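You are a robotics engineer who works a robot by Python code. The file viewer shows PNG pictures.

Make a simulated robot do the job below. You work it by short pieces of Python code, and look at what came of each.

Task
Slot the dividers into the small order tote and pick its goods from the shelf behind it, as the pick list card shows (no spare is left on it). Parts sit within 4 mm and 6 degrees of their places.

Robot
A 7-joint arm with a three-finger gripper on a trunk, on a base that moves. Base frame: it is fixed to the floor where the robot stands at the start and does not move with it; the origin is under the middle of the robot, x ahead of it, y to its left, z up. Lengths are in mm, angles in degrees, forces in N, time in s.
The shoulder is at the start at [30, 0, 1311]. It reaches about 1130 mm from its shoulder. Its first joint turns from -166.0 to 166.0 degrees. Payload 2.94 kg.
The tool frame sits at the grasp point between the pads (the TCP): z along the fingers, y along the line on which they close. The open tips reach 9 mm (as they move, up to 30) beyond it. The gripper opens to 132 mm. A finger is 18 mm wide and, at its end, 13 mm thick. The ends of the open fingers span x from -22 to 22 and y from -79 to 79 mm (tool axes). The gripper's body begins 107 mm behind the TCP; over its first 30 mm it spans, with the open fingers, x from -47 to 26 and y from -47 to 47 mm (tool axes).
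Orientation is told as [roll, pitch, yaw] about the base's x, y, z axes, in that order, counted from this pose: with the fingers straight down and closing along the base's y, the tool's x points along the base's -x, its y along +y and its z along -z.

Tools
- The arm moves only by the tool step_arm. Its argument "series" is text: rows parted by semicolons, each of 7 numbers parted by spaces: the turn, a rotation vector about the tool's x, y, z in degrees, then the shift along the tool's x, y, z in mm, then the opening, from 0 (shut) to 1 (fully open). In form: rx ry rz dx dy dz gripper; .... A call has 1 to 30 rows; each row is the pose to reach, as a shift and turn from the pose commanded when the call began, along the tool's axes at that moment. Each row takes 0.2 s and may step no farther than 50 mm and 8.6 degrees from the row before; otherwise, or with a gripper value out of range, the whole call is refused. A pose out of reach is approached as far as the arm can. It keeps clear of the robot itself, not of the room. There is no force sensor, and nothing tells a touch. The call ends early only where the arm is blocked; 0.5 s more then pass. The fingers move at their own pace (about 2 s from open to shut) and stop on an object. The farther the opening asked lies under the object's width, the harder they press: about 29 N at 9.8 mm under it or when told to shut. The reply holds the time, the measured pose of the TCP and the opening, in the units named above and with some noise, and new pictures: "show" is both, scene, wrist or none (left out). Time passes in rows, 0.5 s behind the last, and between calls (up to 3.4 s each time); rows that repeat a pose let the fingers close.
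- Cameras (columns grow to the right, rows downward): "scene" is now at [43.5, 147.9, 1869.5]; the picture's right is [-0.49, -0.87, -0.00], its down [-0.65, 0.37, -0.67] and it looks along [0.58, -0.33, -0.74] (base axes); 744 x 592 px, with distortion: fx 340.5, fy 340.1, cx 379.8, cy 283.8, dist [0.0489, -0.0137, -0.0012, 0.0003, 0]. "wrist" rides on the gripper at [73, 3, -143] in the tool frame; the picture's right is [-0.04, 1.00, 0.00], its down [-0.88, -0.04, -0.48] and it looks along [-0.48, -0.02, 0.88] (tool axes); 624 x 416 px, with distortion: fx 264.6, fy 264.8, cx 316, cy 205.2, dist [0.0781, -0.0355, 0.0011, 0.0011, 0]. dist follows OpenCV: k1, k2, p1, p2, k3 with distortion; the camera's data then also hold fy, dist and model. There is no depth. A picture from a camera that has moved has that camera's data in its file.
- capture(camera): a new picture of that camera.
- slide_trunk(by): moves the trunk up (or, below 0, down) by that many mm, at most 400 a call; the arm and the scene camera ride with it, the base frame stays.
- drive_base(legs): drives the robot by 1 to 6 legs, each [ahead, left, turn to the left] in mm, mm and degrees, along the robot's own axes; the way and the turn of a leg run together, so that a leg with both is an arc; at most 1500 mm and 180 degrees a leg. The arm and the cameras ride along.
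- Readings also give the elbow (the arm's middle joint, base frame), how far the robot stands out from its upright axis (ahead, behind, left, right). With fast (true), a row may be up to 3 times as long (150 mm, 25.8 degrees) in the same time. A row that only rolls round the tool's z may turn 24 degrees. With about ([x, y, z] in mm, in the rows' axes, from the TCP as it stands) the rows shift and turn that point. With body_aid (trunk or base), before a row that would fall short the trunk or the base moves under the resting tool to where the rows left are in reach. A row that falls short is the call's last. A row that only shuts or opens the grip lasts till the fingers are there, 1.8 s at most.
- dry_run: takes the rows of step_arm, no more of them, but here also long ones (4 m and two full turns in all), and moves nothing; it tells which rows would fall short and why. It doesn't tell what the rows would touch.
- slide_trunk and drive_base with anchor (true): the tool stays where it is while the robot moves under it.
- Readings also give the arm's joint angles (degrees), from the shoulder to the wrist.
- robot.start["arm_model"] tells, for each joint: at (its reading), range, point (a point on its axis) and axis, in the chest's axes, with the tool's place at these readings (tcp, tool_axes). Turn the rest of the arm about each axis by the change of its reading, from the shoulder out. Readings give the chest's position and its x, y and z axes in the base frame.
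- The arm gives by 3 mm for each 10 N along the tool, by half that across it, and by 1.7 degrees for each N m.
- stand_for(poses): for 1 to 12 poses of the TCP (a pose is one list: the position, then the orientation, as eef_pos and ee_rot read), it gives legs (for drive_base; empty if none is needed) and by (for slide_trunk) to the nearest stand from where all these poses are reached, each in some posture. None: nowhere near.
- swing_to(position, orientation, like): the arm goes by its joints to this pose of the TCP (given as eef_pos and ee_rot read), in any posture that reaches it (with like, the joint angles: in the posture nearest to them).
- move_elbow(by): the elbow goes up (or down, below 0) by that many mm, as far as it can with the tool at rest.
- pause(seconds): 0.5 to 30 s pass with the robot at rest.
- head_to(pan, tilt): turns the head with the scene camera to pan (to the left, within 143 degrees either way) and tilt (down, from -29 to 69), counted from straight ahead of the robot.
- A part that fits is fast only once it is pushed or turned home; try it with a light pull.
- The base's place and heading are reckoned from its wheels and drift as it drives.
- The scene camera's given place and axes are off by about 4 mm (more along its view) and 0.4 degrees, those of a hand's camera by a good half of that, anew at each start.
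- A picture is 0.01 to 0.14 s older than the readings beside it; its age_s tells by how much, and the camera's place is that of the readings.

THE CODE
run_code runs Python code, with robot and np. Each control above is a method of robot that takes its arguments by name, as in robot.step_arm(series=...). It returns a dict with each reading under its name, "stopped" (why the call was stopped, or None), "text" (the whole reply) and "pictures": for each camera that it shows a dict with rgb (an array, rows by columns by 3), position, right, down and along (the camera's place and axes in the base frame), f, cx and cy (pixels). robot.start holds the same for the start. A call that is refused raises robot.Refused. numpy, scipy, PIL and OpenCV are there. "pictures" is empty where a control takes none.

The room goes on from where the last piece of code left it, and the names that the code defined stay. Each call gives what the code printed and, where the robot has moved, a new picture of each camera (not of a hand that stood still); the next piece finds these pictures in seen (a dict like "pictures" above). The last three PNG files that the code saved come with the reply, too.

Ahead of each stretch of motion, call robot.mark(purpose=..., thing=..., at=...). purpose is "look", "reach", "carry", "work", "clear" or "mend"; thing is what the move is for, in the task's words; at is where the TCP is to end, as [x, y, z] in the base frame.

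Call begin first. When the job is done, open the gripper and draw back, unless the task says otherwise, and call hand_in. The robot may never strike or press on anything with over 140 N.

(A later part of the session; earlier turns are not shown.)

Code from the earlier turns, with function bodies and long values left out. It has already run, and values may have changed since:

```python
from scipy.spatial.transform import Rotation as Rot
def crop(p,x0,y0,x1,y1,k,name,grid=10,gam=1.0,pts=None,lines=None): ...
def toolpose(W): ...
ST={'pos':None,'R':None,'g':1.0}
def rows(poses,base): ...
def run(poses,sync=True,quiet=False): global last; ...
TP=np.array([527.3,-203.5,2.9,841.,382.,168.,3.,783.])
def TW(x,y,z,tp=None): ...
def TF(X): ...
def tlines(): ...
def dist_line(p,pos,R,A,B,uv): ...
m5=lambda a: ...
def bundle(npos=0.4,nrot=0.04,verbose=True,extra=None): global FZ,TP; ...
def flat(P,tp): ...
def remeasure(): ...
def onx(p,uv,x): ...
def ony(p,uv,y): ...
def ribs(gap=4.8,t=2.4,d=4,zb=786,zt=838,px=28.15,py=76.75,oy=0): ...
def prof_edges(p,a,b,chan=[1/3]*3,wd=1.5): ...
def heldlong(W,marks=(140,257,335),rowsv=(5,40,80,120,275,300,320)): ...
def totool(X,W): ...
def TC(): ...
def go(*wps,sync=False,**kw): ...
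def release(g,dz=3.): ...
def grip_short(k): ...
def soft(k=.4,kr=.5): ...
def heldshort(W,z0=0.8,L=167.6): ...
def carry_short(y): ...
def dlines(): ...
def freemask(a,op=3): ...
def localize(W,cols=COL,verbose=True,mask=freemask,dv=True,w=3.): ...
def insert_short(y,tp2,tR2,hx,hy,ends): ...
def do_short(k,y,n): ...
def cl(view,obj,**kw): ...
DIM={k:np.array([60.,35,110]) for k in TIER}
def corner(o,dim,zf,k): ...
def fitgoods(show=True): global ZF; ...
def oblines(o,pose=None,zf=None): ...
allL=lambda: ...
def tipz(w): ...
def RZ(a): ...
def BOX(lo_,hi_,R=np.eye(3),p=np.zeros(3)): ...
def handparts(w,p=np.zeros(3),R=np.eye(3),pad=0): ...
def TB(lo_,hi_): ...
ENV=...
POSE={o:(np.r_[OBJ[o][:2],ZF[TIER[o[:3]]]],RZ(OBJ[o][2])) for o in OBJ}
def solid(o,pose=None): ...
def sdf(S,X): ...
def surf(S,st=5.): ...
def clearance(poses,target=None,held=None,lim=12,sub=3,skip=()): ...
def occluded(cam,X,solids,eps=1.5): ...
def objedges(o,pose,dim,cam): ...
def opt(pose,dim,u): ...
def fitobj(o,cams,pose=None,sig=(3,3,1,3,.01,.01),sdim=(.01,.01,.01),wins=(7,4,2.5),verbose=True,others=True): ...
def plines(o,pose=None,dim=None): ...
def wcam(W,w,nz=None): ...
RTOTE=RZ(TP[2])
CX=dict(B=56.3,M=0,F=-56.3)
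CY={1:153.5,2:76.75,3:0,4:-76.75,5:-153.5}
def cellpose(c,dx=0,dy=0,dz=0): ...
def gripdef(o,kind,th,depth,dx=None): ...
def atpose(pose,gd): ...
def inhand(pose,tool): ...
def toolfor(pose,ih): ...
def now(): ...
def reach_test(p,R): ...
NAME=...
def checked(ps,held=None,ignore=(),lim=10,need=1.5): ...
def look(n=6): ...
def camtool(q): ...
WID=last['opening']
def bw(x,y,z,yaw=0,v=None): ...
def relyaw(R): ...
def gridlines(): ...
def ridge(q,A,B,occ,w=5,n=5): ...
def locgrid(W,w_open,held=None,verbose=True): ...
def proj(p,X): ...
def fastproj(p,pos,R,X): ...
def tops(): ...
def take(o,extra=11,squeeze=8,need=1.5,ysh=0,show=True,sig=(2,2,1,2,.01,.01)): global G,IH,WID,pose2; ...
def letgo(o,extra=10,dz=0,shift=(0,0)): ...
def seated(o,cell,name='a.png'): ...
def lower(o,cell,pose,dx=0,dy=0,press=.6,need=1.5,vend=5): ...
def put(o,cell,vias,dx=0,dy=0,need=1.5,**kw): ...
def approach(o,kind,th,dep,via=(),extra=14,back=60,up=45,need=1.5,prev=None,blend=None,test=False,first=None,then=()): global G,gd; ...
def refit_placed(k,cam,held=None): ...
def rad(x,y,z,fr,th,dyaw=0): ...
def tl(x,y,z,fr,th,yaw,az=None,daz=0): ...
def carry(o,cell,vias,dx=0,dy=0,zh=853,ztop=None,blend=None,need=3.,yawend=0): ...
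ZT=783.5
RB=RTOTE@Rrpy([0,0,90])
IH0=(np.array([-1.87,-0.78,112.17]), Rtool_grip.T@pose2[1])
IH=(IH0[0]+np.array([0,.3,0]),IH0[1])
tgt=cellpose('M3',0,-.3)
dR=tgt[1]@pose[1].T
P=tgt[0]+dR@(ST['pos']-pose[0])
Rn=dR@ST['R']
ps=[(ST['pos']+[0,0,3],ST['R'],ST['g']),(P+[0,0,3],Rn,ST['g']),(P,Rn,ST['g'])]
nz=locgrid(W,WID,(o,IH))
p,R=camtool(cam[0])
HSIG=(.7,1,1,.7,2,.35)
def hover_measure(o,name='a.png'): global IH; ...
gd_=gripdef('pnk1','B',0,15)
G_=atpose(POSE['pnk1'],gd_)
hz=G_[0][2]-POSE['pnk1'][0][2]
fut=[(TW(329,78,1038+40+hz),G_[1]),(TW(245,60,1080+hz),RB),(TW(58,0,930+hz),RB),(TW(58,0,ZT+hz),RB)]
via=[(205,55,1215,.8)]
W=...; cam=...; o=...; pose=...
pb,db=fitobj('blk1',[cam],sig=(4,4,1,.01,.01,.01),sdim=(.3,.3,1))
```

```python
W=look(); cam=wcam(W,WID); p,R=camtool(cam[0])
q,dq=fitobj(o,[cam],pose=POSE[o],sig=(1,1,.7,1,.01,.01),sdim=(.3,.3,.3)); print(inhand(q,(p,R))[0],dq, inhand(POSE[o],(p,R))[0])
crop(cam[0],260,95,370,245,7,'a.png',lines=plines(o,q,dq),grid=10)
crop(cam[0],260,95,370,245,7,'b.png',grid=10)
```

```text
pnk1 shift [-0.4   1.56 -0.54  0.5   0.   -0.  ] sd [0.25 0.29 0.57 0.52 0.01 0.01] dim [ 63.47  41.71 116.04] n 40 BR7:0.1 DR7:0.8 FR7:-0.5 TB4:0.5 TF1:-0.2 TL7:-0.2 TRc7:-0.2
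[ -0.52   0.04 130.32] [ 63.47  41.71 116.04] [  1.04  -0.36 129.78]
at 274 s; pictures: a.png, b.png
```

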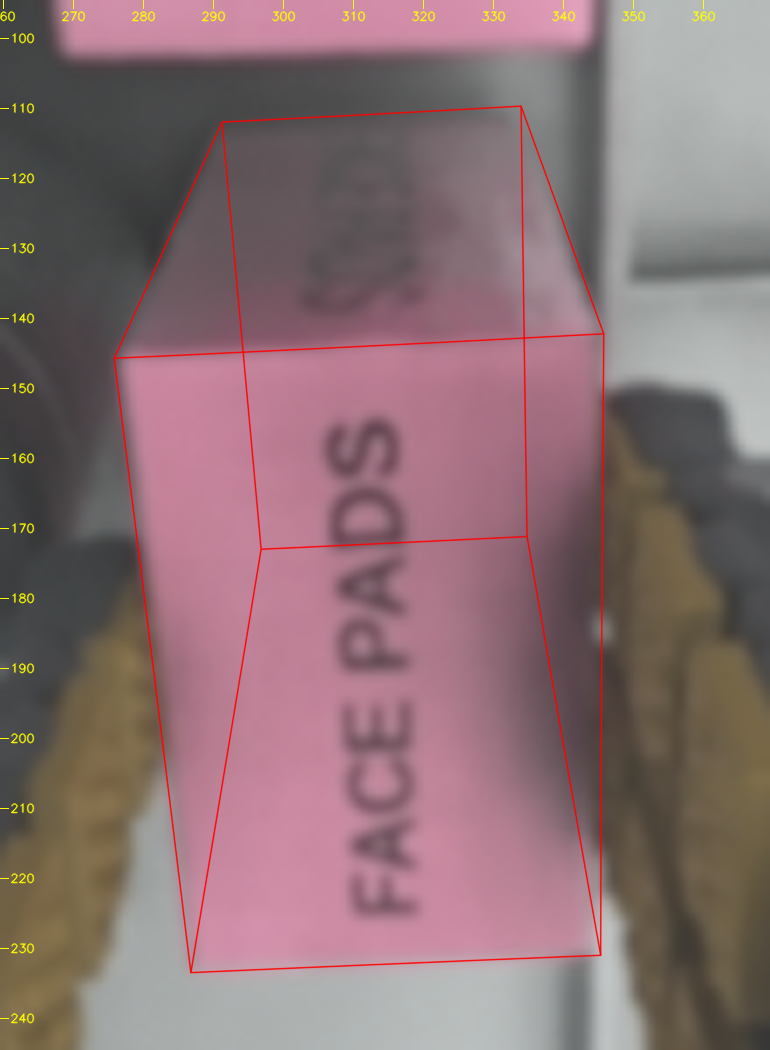

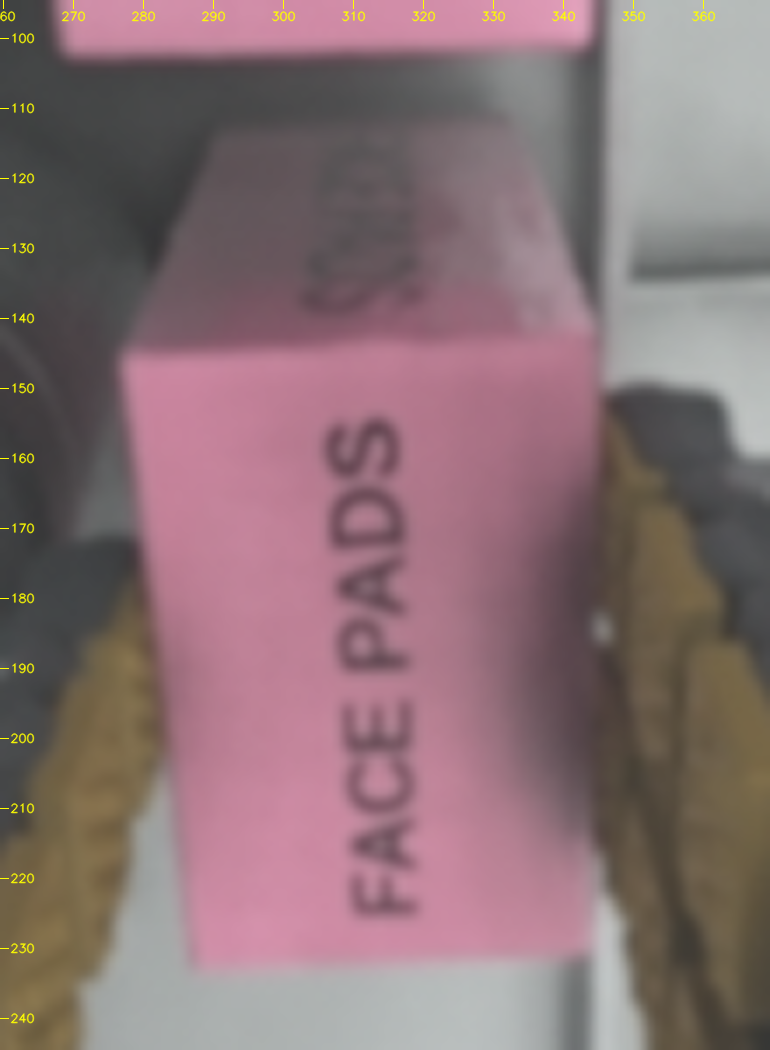

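```python
pose2=q; DIM['pnk']=dq; IH=inhand(q,(p,R)); IHg=IH
print(Rot.from_matrix(IH[1]).as_euler('xyz',degrees=True))
if carry('pnk1','B3',lambda s,y0,tx,ty,z:[(s[0]-3,s[1]+1,s[2]+36,y0,24),(245,s[1]-8,1078,0),(105,10,950,0)],dx=1,dy=0,ztop=926,blend=[16,45,30,22]):
    W,cam,pose=hover_measure(o,'b.png')
    crop(cam[0],240,80,390,250,6,'a.png',lines=plines(o,pose),grid=10)
```

```text
[179.96   0.02 -90.58]
16 rows; clearance {('thumb_tip', 'blk1'): (7.3, 0.0), ('HELD', 'tote'): (10.0, 16.0)}
t 277.5 stop None pos [ 581.76 -200.04  985.3 ] rpy [ 0.23  0.22 92.53] err [-1.78  0.26  1.98] [-0.28  0.2   0.03] open 41.5 q [-3.5, 17.1, 33.0, 111.8, -0.3, 18.0, -88.4] chest [121.7, -227.1, 1310.6]
locgrid nz [-0.39 -0.41 -0.31 -0.03 -0.    0.01] lines 10 rms 0.74
pnk1 shift [-0.13 -0.02 -0.31  0.13  0.46 -0.16] sd [0.25 0.34 0.7  0.46 0.22 0.25] dim [ 63.51  41.52 116.02] n 40 BR7:0.1 DR7:-0.2 FR7:-0.4 TB4:0.3 TF1:-0.2 TL7:0.0 TRc7:-0.0
tool [ 55.19  -0.73 984.95] cmd [ 57.38  -0.62 983.32] | pack bottom [ 54.83   0.13 854.31] rot [0.16 0.05 0.17]
at 278 s; pictures: scene, wrist, b.png, a.png
```

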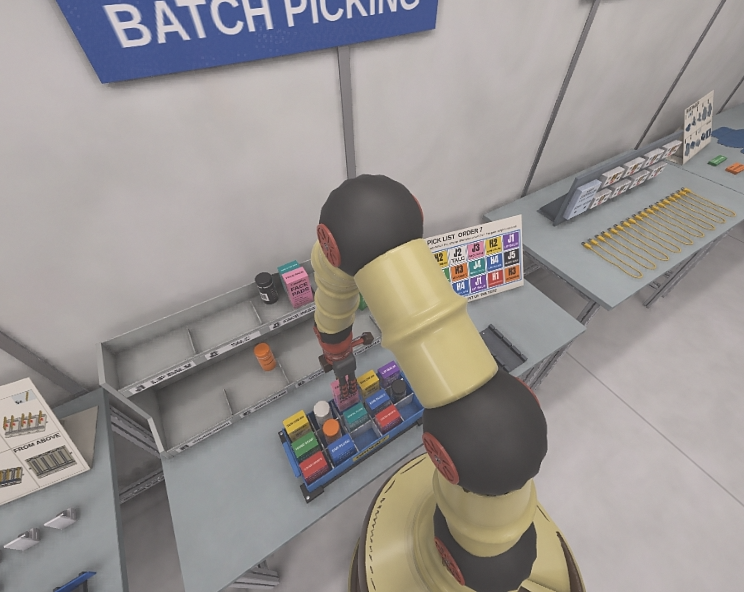

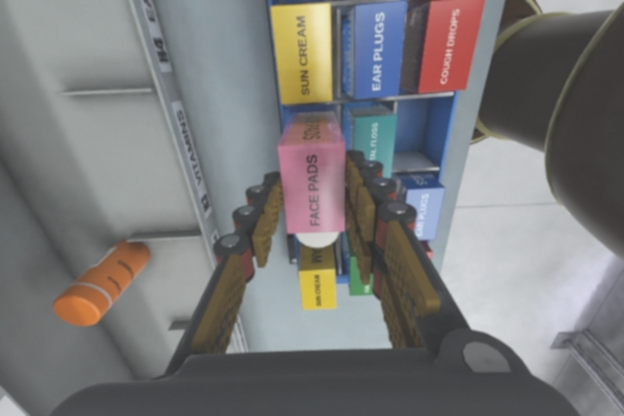

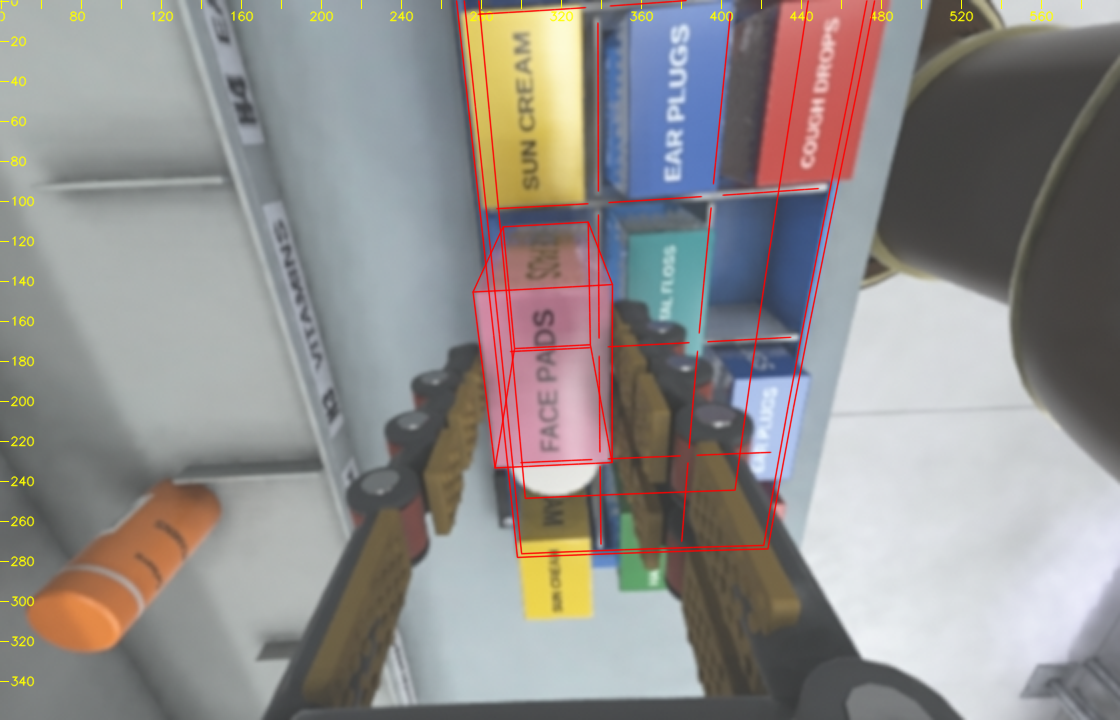

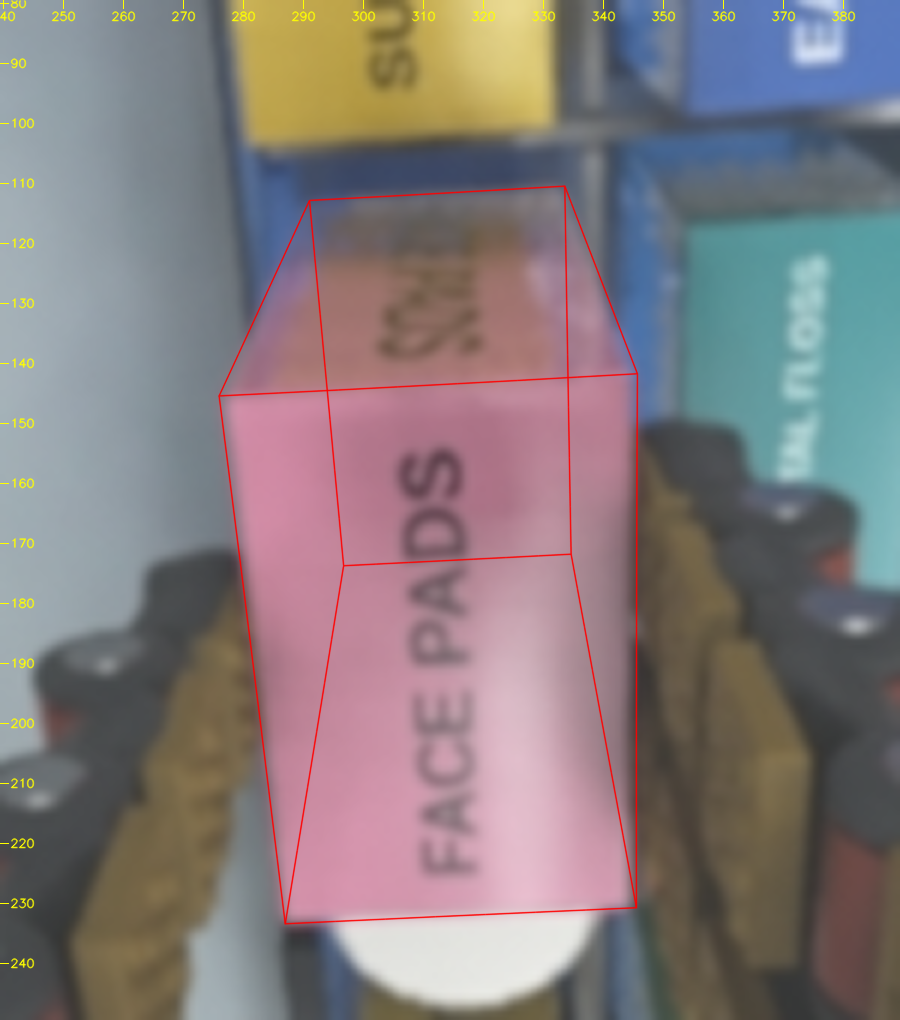

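```python
r=lower(o,'B3',pose,dx=.3,dy=0)
```

```text
clearance {('fing_tip', 'tea2'): (3.7, 5.7)}
t 279.3 stop None pos [ 584.78 -200.66  911.83] rpy [ 0.26  0.27 92.38] err [-0.4  -0.69 -0.08] [-0.17  0.29  0.05] open 41.5 q [-3.5, 25.4, 36.6, 106.5, -0.5, 11.5, -88.2] chest [121.7, -227.4, 1309.9]
locgrid nz [ 0.04  0.2  -0.1   0.02 -0.    0.04] lines 8 rms 0.27
SEATED pnk1 offset [ 1.89  0.47 -2.68] rot [ 0.22  0.06 -0.15]
at 279 s; pictures: scene, wrist, a.png
```

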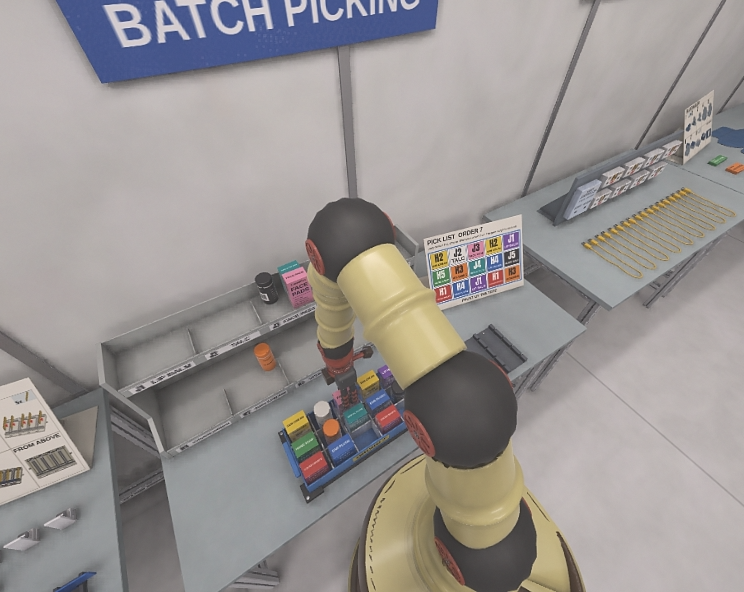

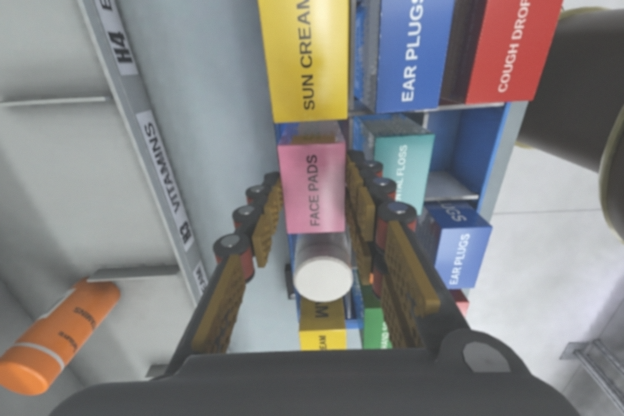

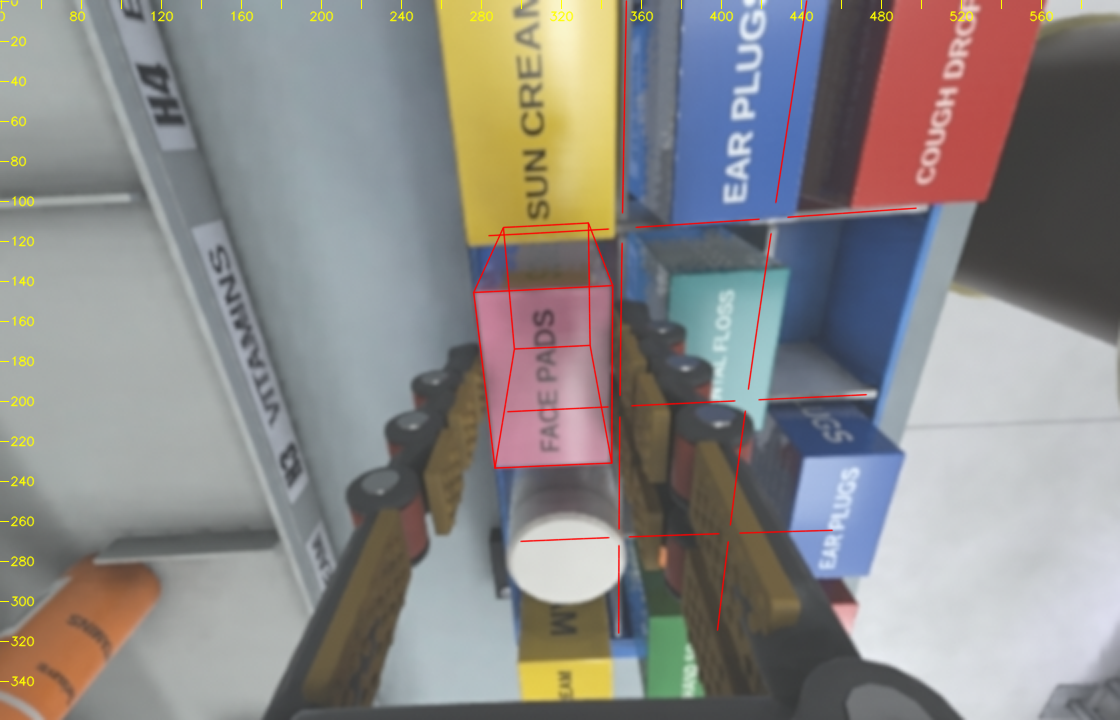

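```python
gd_=gripdef('lip2','B',0,16); G_=atpose(POSE['lip2'],gd_); hz=G_[0][2]-POSE['lip2'][0][2]
fut=[(TW(340,-293,1038+40+hz),G_[1]),(TW(245,-250,1080+hz),RB),(TW(-57,0,930+hz),RB),(TW(-57,0,ZT+hz),RB)]
via=[(205,-215,1212,.8)]
if approach('lip2','B',0,16,via=via,prev='pnk1',up=50,extra=16,back=62,blend=[20,90],test=True,then=fut):
    letgo('pnk1',dz=0,extra=5)
    o='lip2'
    ok=approach('lip2','B',0,16,via=via,prev='pnk1',up=50,extra=16,back=62,blend=[20,90],then=fut,need=1.)
    if ok:
        W=look(); cam=wcam(W,W['open']); pose,dim=fitobj(o,[cam],sig=(3,3,1.5,3,.01,.01),sdim=(.7,.7,.7))
        crop(cam[0],100,0,540,300,2,'b.png',lines=plines(o,pose,dim),grid=20); print(TF(pose[0]),relyaw(pose[1]))
```

```text
17 every row is in reach
open 46.5
17 rows; clearance {('fing_tip', 'tea2'): (3.5, 0.3)}
t 284.8 stop None pos [ 885.69 -476.22 1224.32] rpy [ 0.15 -0.1  93.58] err [0.68 1.52 0.92] [0.09 0.15 0.28] open 52.6 q [18.9, 46.6, 4.6, 54.5, 0.1, 74.0, -112.2] chest [124.4, -230.1, 1308.8]
lip2 shift [ 0.23 -0.43  0.26 -1.73  0.   -0.  ] sd [0.2  0.46 1.28 0.56 0.01 0.01] dim [ 58.9   37.   110.38] n 49 BR7:0.0 DR7:0.0 FR7:-0.2 TB7:0.0 TF7:0.2 TL7:0.0 TRc7:0.0
[ 343.72 -294.32 1038.66] -1.5221004141696082
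at 285 s; pictures: scene, wrist, b.png
```

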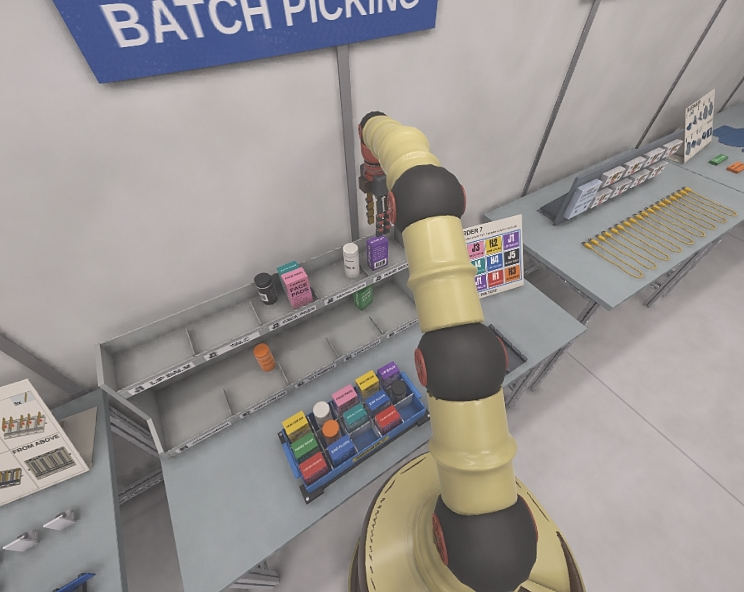

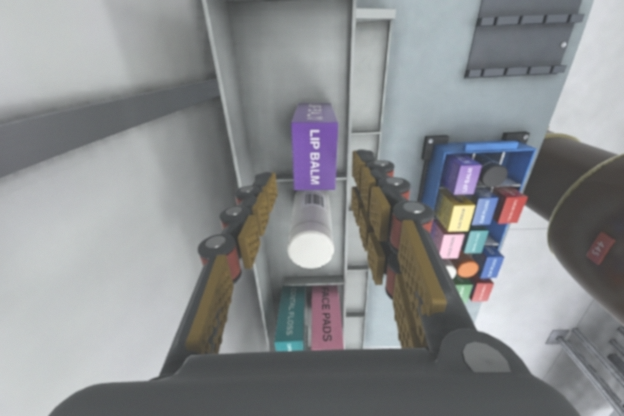

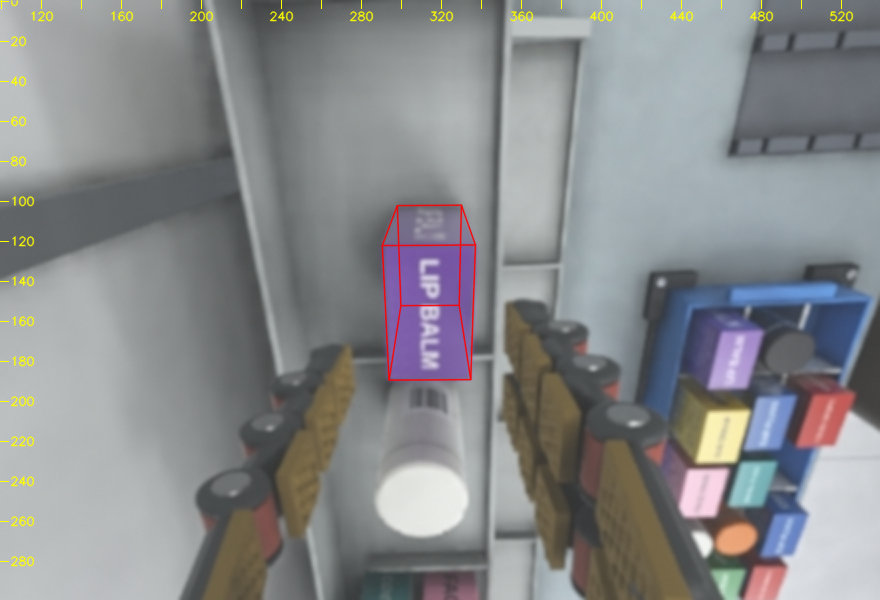

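```python
print(take('lip2',extra=12,sig=(3,3,1.5,3,.01,.01)))
print(Rot.from_matrix(IH[1]).as_euler('xyz',degrees=True))
```

```text
lip2 shift [ 0.22 -0.45  0.29 -1.73  0.   -0.  ] sd [0.2  0.46 1.28 0.57 0.01 0.01] dim [ 58.93  36.99 110.39] n 49 BR7:0.0 DR7:-0.1 FR7:-0.0 TB7:-0.0 TF7:0.2 TL7:0.0 TRc7:-0.1
5 rows; clearance {}
t 287.1 stop None pos [ 884.45 -477.88 1161.94] rpy [ 0.14 -0.2  91.5 ] err [-0.8   0.31  0.25] [ 0.19  0.15 -0.06] open 37.2 q [19.0, 47.9, 7.6, 56.6, 0.2, 67.7, -110.3] chest [124.6, -230.3, 1308.8]
lip2 shift [-0.76 -0.55  0.18  0.65  0.34  0.04] sd [0.32 0.42 0.82 0.69 0.26 0.3 ] dim [ 58.97  36.79 110.45] n 39 BR7:0.0 DR7:-0.3 FR7:-0.2 TB3:0.2 TF1:0.2 TL7:0.2 TRc7:-0.1
width 37.2 in hand [  0.66  -0.25 123.07] planned [ -0.  -0. 123.]
True
[-179.86    0.1   -90.71]
at 287 s; pictures: scene, wrist, b.png, a.png
```

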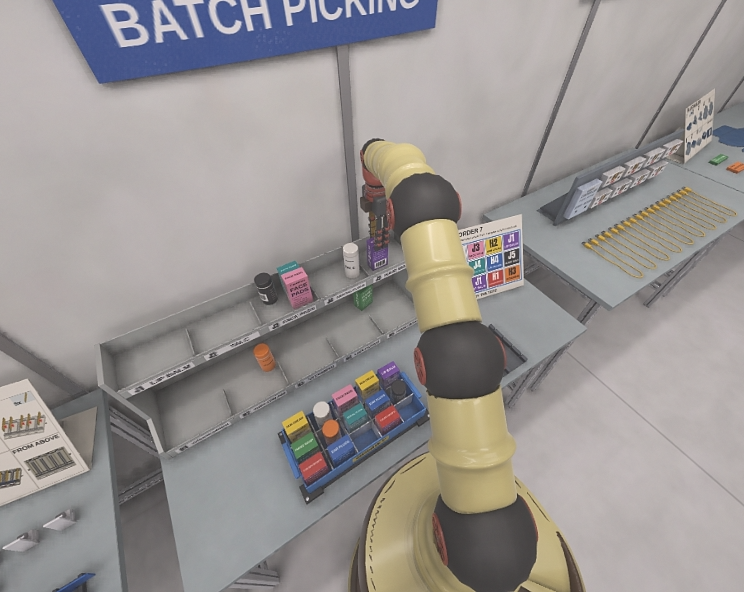

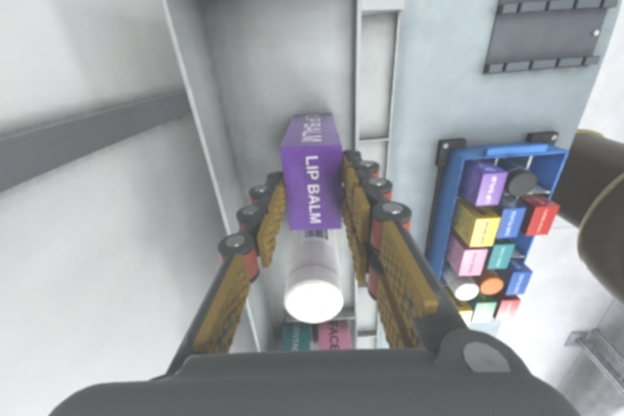

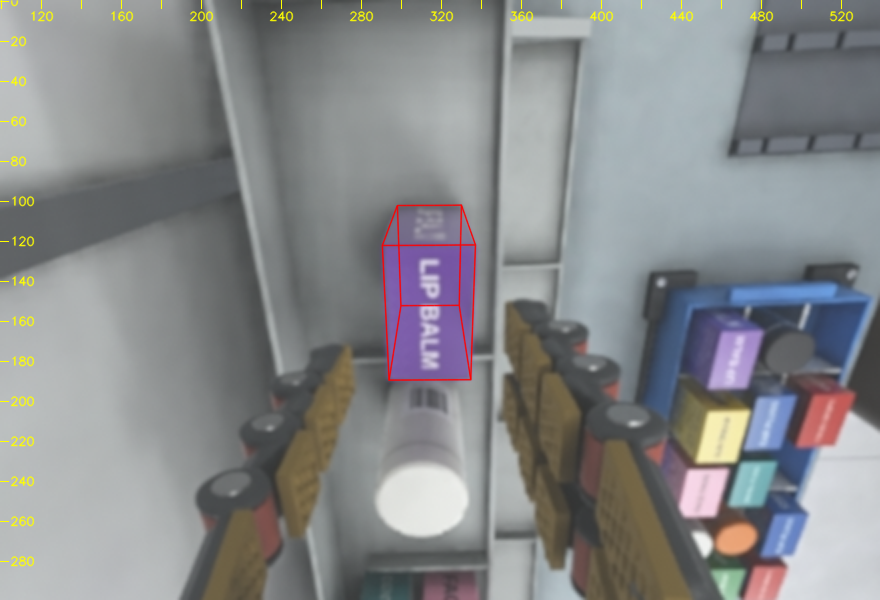

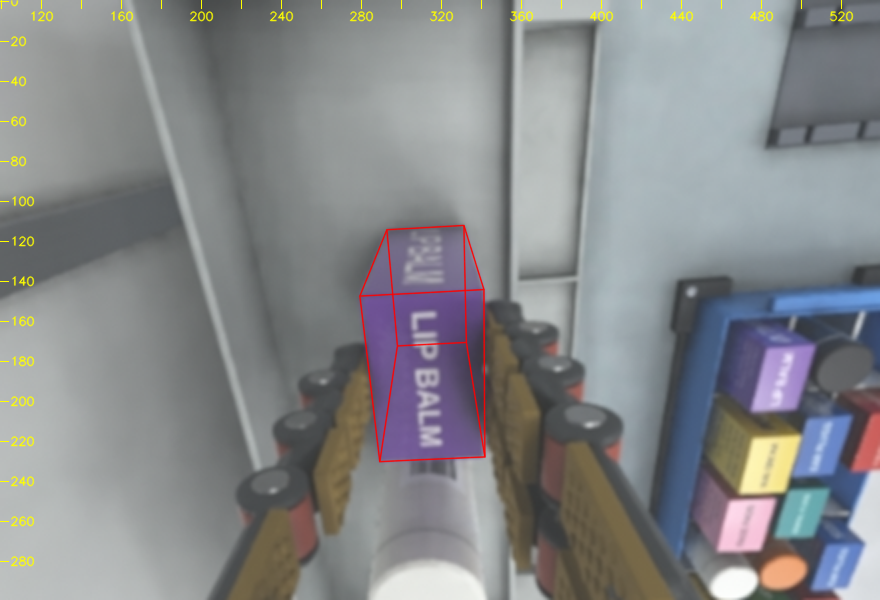

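```python
IHg=IH
if carry('lip2','F3',lambda s,y0,tx,ty,z:[(s[0]-4,s[1]-1,s[2]+36,y0,24),(245,s[1]+30,1078,0),(5,-38,952,0)],dx=-1,dy=0,ztop=922,blend=[16,45,30,22]):
    W,cam,pose=hover_measure(o,'b.png')
    crop(cam[0],240,80,390,250,6,'a.png',lines=plines(o,pose),grid=10)
```

```text
20 rows; clearance {}
t 292.1 stop None pos [ 470.37 -204.63  976.1 ] rpy [ 0.12  0.23 92.42] err [1.46 0.26 0.03] [-0.09  0.02  0.05] open 37.2 q [-4.0, 5.7, 43.6, 122.1, -1.2, 8.7, -87.1] chest [119.3, -227.4, 1309.4]
locgrid nz [-0.09 -1.18 -0.68 -0.06  0.01 -0.01] lines 8 rms 0.3
lip2 shift [-0.15 -0.05  0.24 -0.14 -0.14  0.12] sd [0.27 0.35 0.72 0.52 0.22 0.24] dim [ 59.06  36.75 110.48] n 37 BR7:0.2 DR7:-0.0 FR7:0.2 TB3:0.0 TF1:-0.1 TL6:0.1 TRc6:-0.2
tool [-56.05  -0.18 975.35] cmd [-57.33   0.96 976.07] | pack bottom [-56.48  -1.78 852.53] rot [-0.29  0.16 -0.1 ]
at 292 s; pictures: scene, wrist, b.png, a.png
```

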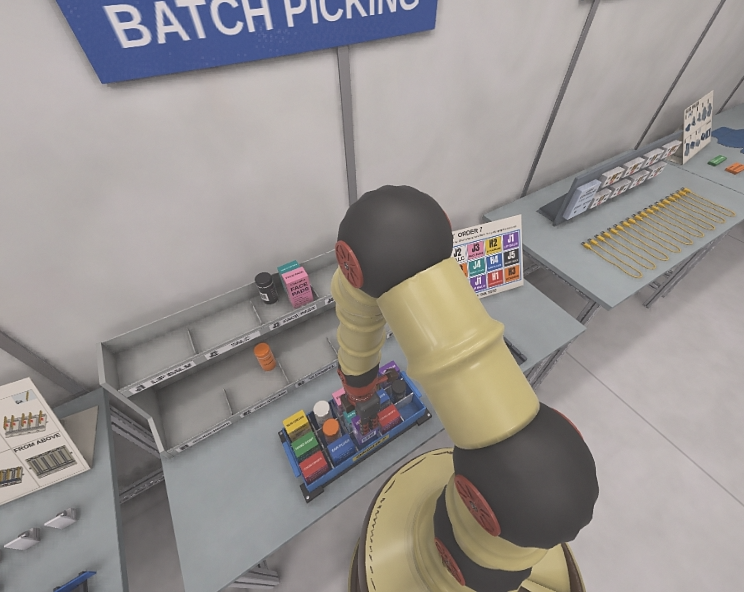

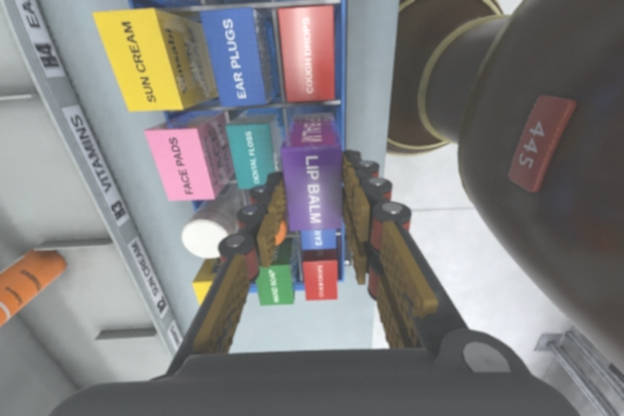

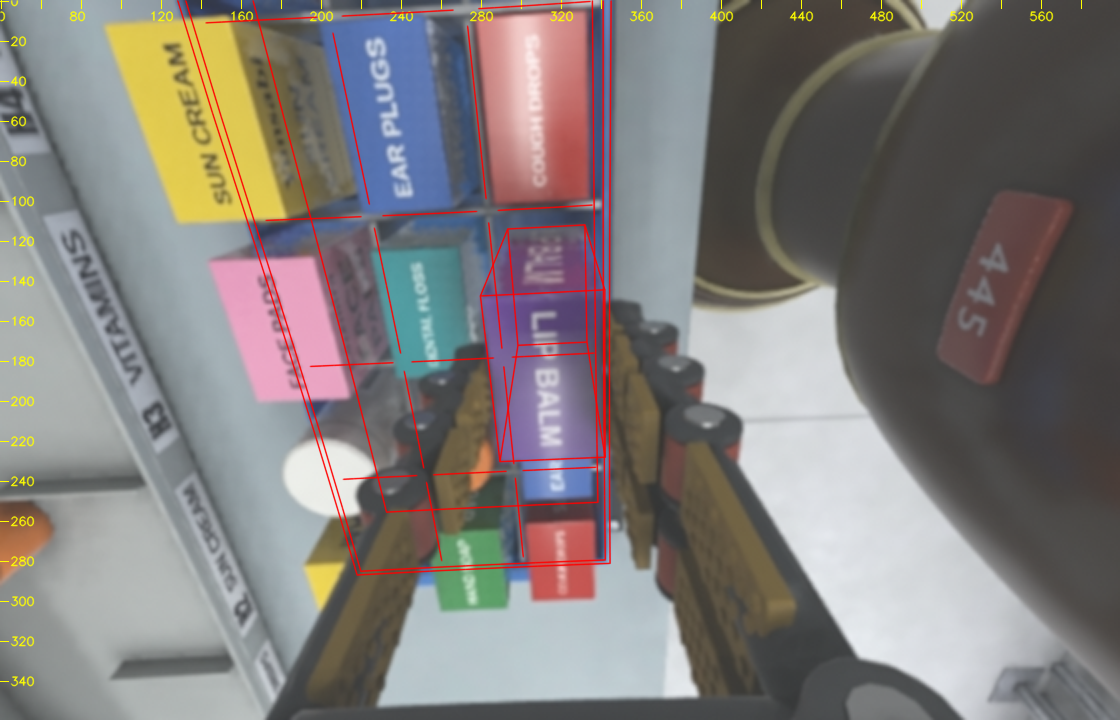

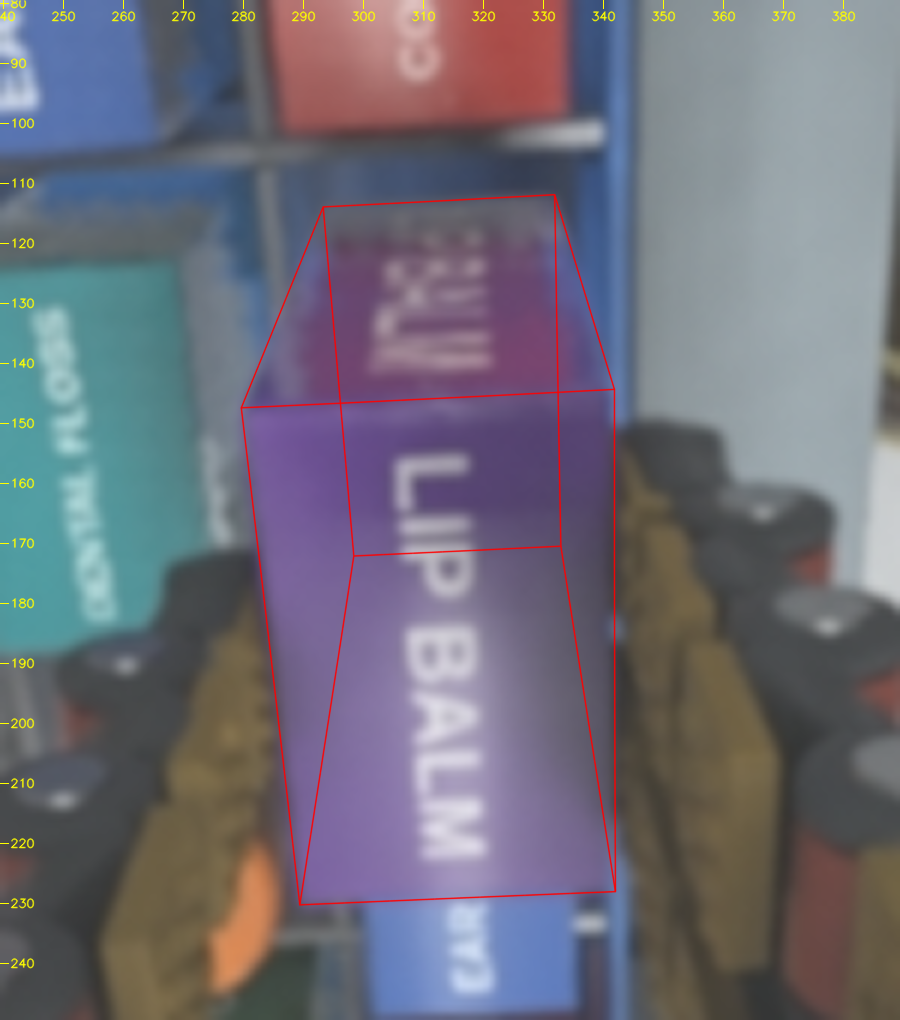

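```python
r=lower(o,'F3',(pose[0],cellpose('F3')[1]),dx=-.8,dy=-.3,press=.3)
```

```text
clearance {('thumb_tip', 'tea2'): (6.9, 6.0)}
t 293.9 stop None pos [ 468.46 -203.34  906.59] rpy [ 0.25  0.31 92.4 ] err [ 0.25  0.11 -0.15] [-0.18  0.15  0.03] open 37.2 q [-4.3, 12.8, 51.6, 114.2, -6.1, 1.4, -81.8] chest [119.7, -227.2, 1309.4]
locgrid nz [ 0.46 -0.59 -0.95 -0.04 -0.01  0.04] lines 9 rms 0.3
SEATED lip2 offset [-1.67  0.08 -0.53] rot [-0.33  0.27  0.16]
at 294 s; pictures: scene, wrist, a.png
```

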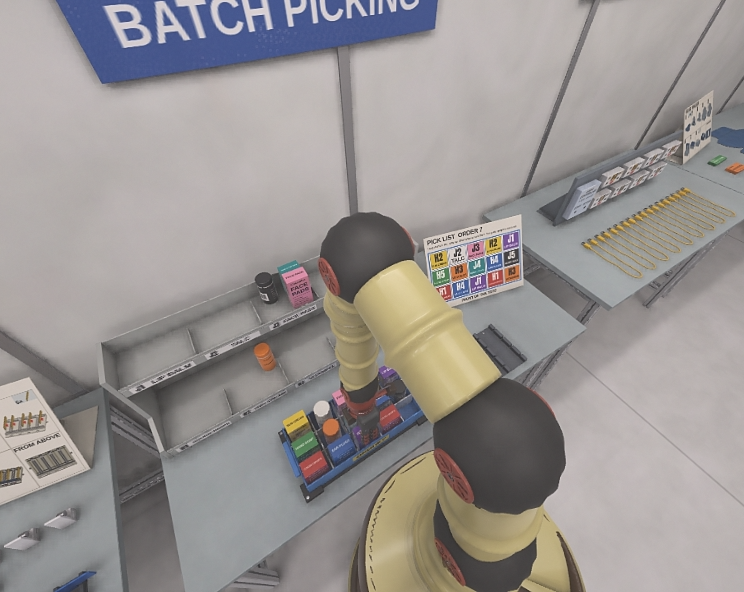

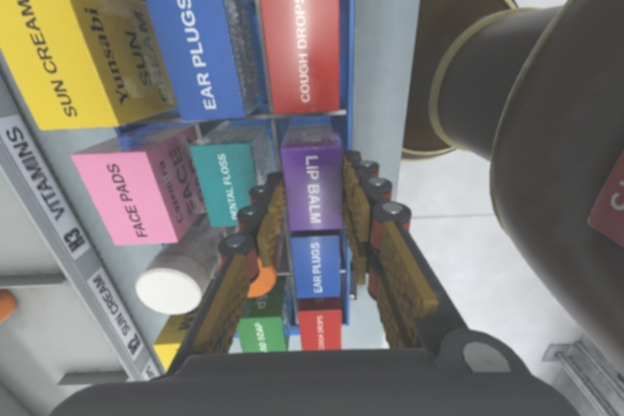

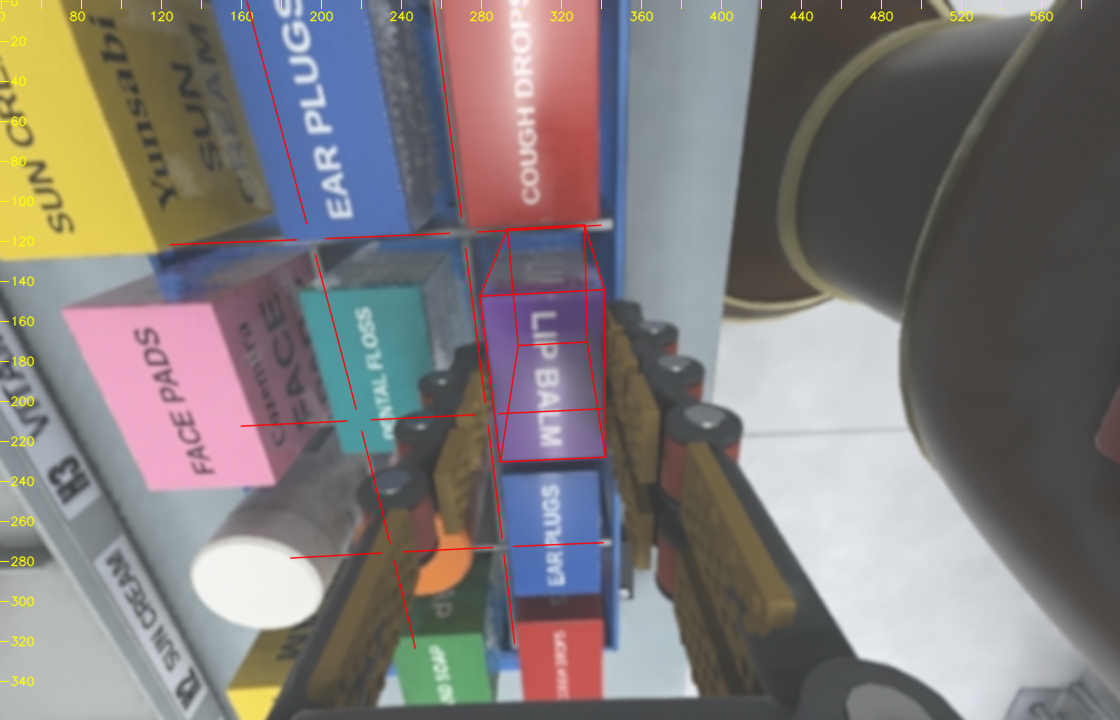

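```python
POSE_l=POSE['lip2']
for th in (30,34,38):
    gd_=gripdef('ora1','A',th,19); G_=atpose(POSE['ora1'],gd_)
    print(th,TF(G_[0]),clearance([(G_[0]-G_[1][:,2]*b,G_[1],(46+12)/132) for b in (0,10,20,40,62)],lim=25))
gd_=gripdef('ora1','A',38,19); G_=atpose(POSE['ora1'],gd_); IHp=inhand(POSE['ora1'],G_)
def bwp(x,y,z,yaw=0): return toolfor((TW(x,y,z),RZ(TP[2]+yaw)),IHp)
for yaw in (-45,-30,-15,0,15):
    q=bwp(CX['F'],CY[5],ZT,yaw)
    print(yaw,{k:v for k,v in clearance([(q[0],q[1],(46+5)/132)],lim=15).items()})
print(ENV.keys() if isinstance(ENV,dict) else [e[0] for e in ENV])
```

```text
30 [310.41 154.82 922.39] {('body', 'uplip'): (-1.6, 0.0), ('body', 'over'): (1.6, 0.0), ('body', 'sepu2'): (2.4, 0.0), ('fing_prox', 'over'): (5.3, 0.0), ('fing_prox', 'uplip'): (5.3, 0.0), ('fing_mid', 'over'): (5.4, 3.3), ('fing_mid', 'uplip'): (5.4, 3.3), ('thumb_tip', 'ora1'): (6.0, 0.0), ('fing_tip', 'ora1'): (6.0, 0.0), ('thumb_mid', 'ora1'): (7.0, 0.0), ('fing_mid', 'ora1'): (7.1, 0.0), ('thumb_mid', 'over'): (18.3, 1.3), ('thumb_mid', 'uplip'): (18.3, 1.3), ('thumb_prox', 'over'): (18.3, 0.0), ('thumb_prox', 'uplip'): (18.3, 0.0), ('fing_tip', 'over'): (22.1, 4.0), ('fing_tip', 'uplip'): (22.1, 4.0)}
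34 [309.24 154.82 921.33] {('thumb_tip', 'ora1'): (6.0, 0.0), ('fing_tip', 'ora1'): (6.0, 0.0), ('thumb_mid', 'ora1'): (6.9, 0.0), ('fing_mid', 'ora1'): (7.1, 0.0), ('body', 'over'): (7.6, 0.0), ('body', 'uplip'): (7.6, 0.0), ('body', 'sepu2'): (11.6, 0.0), ('fing_mid', 'over'): (12.3, 1.7), ('fing_mid', 'uplip'): (12.3, 1.7), ('fing_prox', 'over'): (12.3, 0.0), ('fing_prox', 'uplip'): (12.3, 0.0), ('fing_tip', 'over'): (23.9, 4.0), ('fing_tip', 'uplip'): (23.9, 4.0)}
38 [308.13 154.82 920.15] {('thumb_tip', 'ora1'): (6.0, 0.0), ('fing_tip', 'ora1'): (6.0, 0.0), ('fing_mid', 'ora1'): (6.9, 0.0), ('thumb_mid', 'ora1'): (7.0, 0.0), ('body', 'over'): (16.7, 0.0), ('body', 'uplip'): (16.7, 0.0), ('fing_mid', 'over'): (19.2, 3.3), ('fing_mid', 'uplip'): (19.2, 3.3), ('fing_prox', 'over'): (19.2, 2.0), ('fing_prox', 'uplip'): (19.2, 2.0), ('body', 'sepu2'): (20.7, 0.0)}
-45 {('fing_mid', 'red2'): (-6.6, 0.0), ('fing_tip', 'blk2'): (0.3, 0.0), ('fing_tip', 'red2'): (1.1, 0.0), ('fing_tip', 'tote'): (8.6, 0.0), ('fing_mid', 'blu2'): (13.2, 0.0)}
-30 {('fing_mid', 'red2'): (-7.4, 0.0), ('fing_tip', 'red2'): (0.4, 0.0), ('fing_tip', 'blk2'): (4.4, 0.0), ('fing_tip', 'tote'): (8.6, 0.0)}
-15 {('fing_mid', 'red2'): (-4.2, 0.0), ('fing_tip', 'red2'): (2.8, 0.0), ('fing_tip', 'tote'): (8.6, 0.0), ('fing_tip', 'blk2'): (10.4, 0.0), ('fing_tip', 'blu2'): (14.2, 0.0)}
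0 {('fing_mid', 'red2'): (1.2, 0.0), ('fing_tip', 'red2'): (8.4, 0.0), ('fing_tip', 'tote'): (8.6, 0.0)}
15 {('fing_tip', 'red2'): (3.8, 0.0), ('fing_mid', 'red2'): (6.3, 0.0), ('fing_tip', 'tote'): (8.6, 0.0)}
dict_keys(['lowfloor', 'lowlip', 'over', 'uplip', 'back', 'wall', 'sideL', 'sideR', 'sideL1', 'sideL2', 'sideR1', 'tote', 'card', 'table', 'sep0', 'sepu0', 'sep1', 'sepu1', 'sep2', 'sepu2', 'sep3', 'sepu3'])
at 294 s; pictures: none, as the robot has not moved
```

```python
TH=36
gd_=gripdef('ora1','A',TH,19); G_=atpose(POSE['ora1'],gd_); IHp=inhand(POSE['ora1'],G_)
for yaw in (0,5,8,11):
    q=bwp(CX['F'],CY[5],ZT,yaw)
    print(yaw,{k:v for k,v in clearance([(q[0],q[1],(46+5)/132)],lim=15).items()})
s=TF(POSE['ora1'][0])
fut=[bwp(s[0]-14,s[1]-4,s[2]+16),bwp(232,135,866),bwp(140,70,935),bwp(40,-50,940,4),bwp(CX['F'],CY[5],915,8),bwp(CX['F'],CY[5],853,8),bwp(CX['F'],CY[5],ZT,8)]
print(TF(G_[0]-62*G_[1][:,2]))
for via,bl in [([tl(30,35,1000,.25,6,68),tl(190,125,1015,.8,28,12)],[22,50,60]),
               ([tl(110,85,1010,.55,18,40)],[22,90]),
               ([(110,85,1010,.55)],[22,90])]:
    approach('ora1','A',TH,19,via=via,prev='lip2',up=50,extra=16,back=62,blend=bl,test=True,then=fut)
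```

```text
0 {('fing_mid', 'red2'): (1.2, 0.0), ('fing_tip', 'red2'): (8.4, 0.0), ('fing_tip', 'tote'): (9.2, 0.0)}
5 {('fing_mid', 'red2'): (2.6, 0.0), ('fing_tip', 'red2'): (6.6, 0.0), ('fing_tip', 'tote'): (9.2, 0.0)}
8 {('fing_mid', 'red2'): (3.5, 0.0), ('fing_tip', 'red2'): (5.6, 0.0), ('fing_tip', 'tote'): (9.2, 0.0)}
11 {('fing_tip', 'red2'): (4.7, 0.0), ('fing_mid', 'red2'): (4.9, 0.0), ('fing_tip', 'tote'): (9.2, 0.0)}
[272.24 154.82 970.92]
18 every row is in reach
18 every row is in reach
18 every row is in reach
at 294 s; pictures: scene, wrist
```

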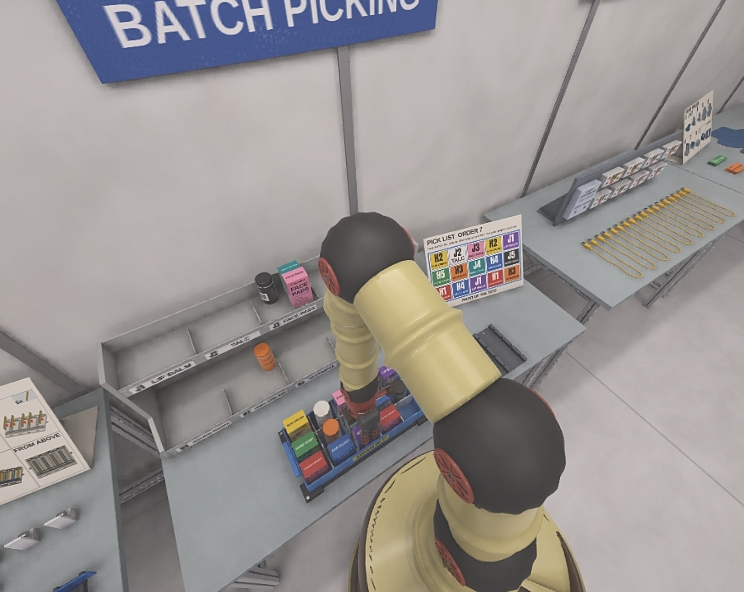

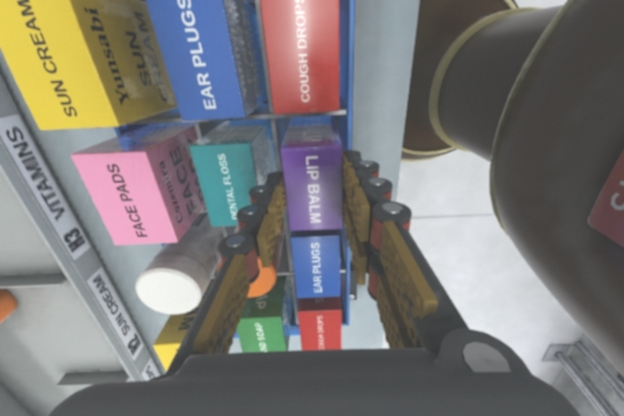

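```python
letgo('lip2',dz=0,extra=6)
o='ora1'
ok=approach('ora1','A',TH,19,via=[tl(110,85,1005,.55,18,38)],prev='lip2',up=50,extra=16,back=62,blend=[22,90],then=fut,need=1.)
if ok:
    W=look(); cam=wcam(W,W['open']); pose,dim=fitobj(o,[cam],sig=(3,3,1.5,.01,.01,.01),sdim=(.7,.7,.7))
    crop(cam[0],100,0,540,300,2,'b.png',lines=plines(o,pose,dim),grid=20); print(TF(pose[0]),relyaw(pose[1]))
```

```text
open 43.2
18 rows; clearance {('thumb_tip', 'tea2'): (4.2, 1.0)}
t 298.8 stop None pos [790.41 -33.94 970.49] rpy [ -0.2  -35.67   3.16] err [ 0.68 -0.42 -0.42] [-0.18  0.32 -0.04] open 61.8 q [-20.7, 17.4, 57.8, 77.9, 53.7, -13.0, -38.4] chest [120.7, -225.2, 1308.7]
ora1 shift [ 2.43 -1.68  1.1  -0.   -0.   -0.  ] sd [1.07 0.19 1.04 0.01 0.01 0.01] dim [ 46.62  46.62 100.8 ] n 45 bot9:0.2 side-18:0.1 side18:-0.2 top20:-0.1
[322.66 153.14 816.86] -7.614735508809645e-09
at 299 s; pictures: scene, wrist, b.png
```

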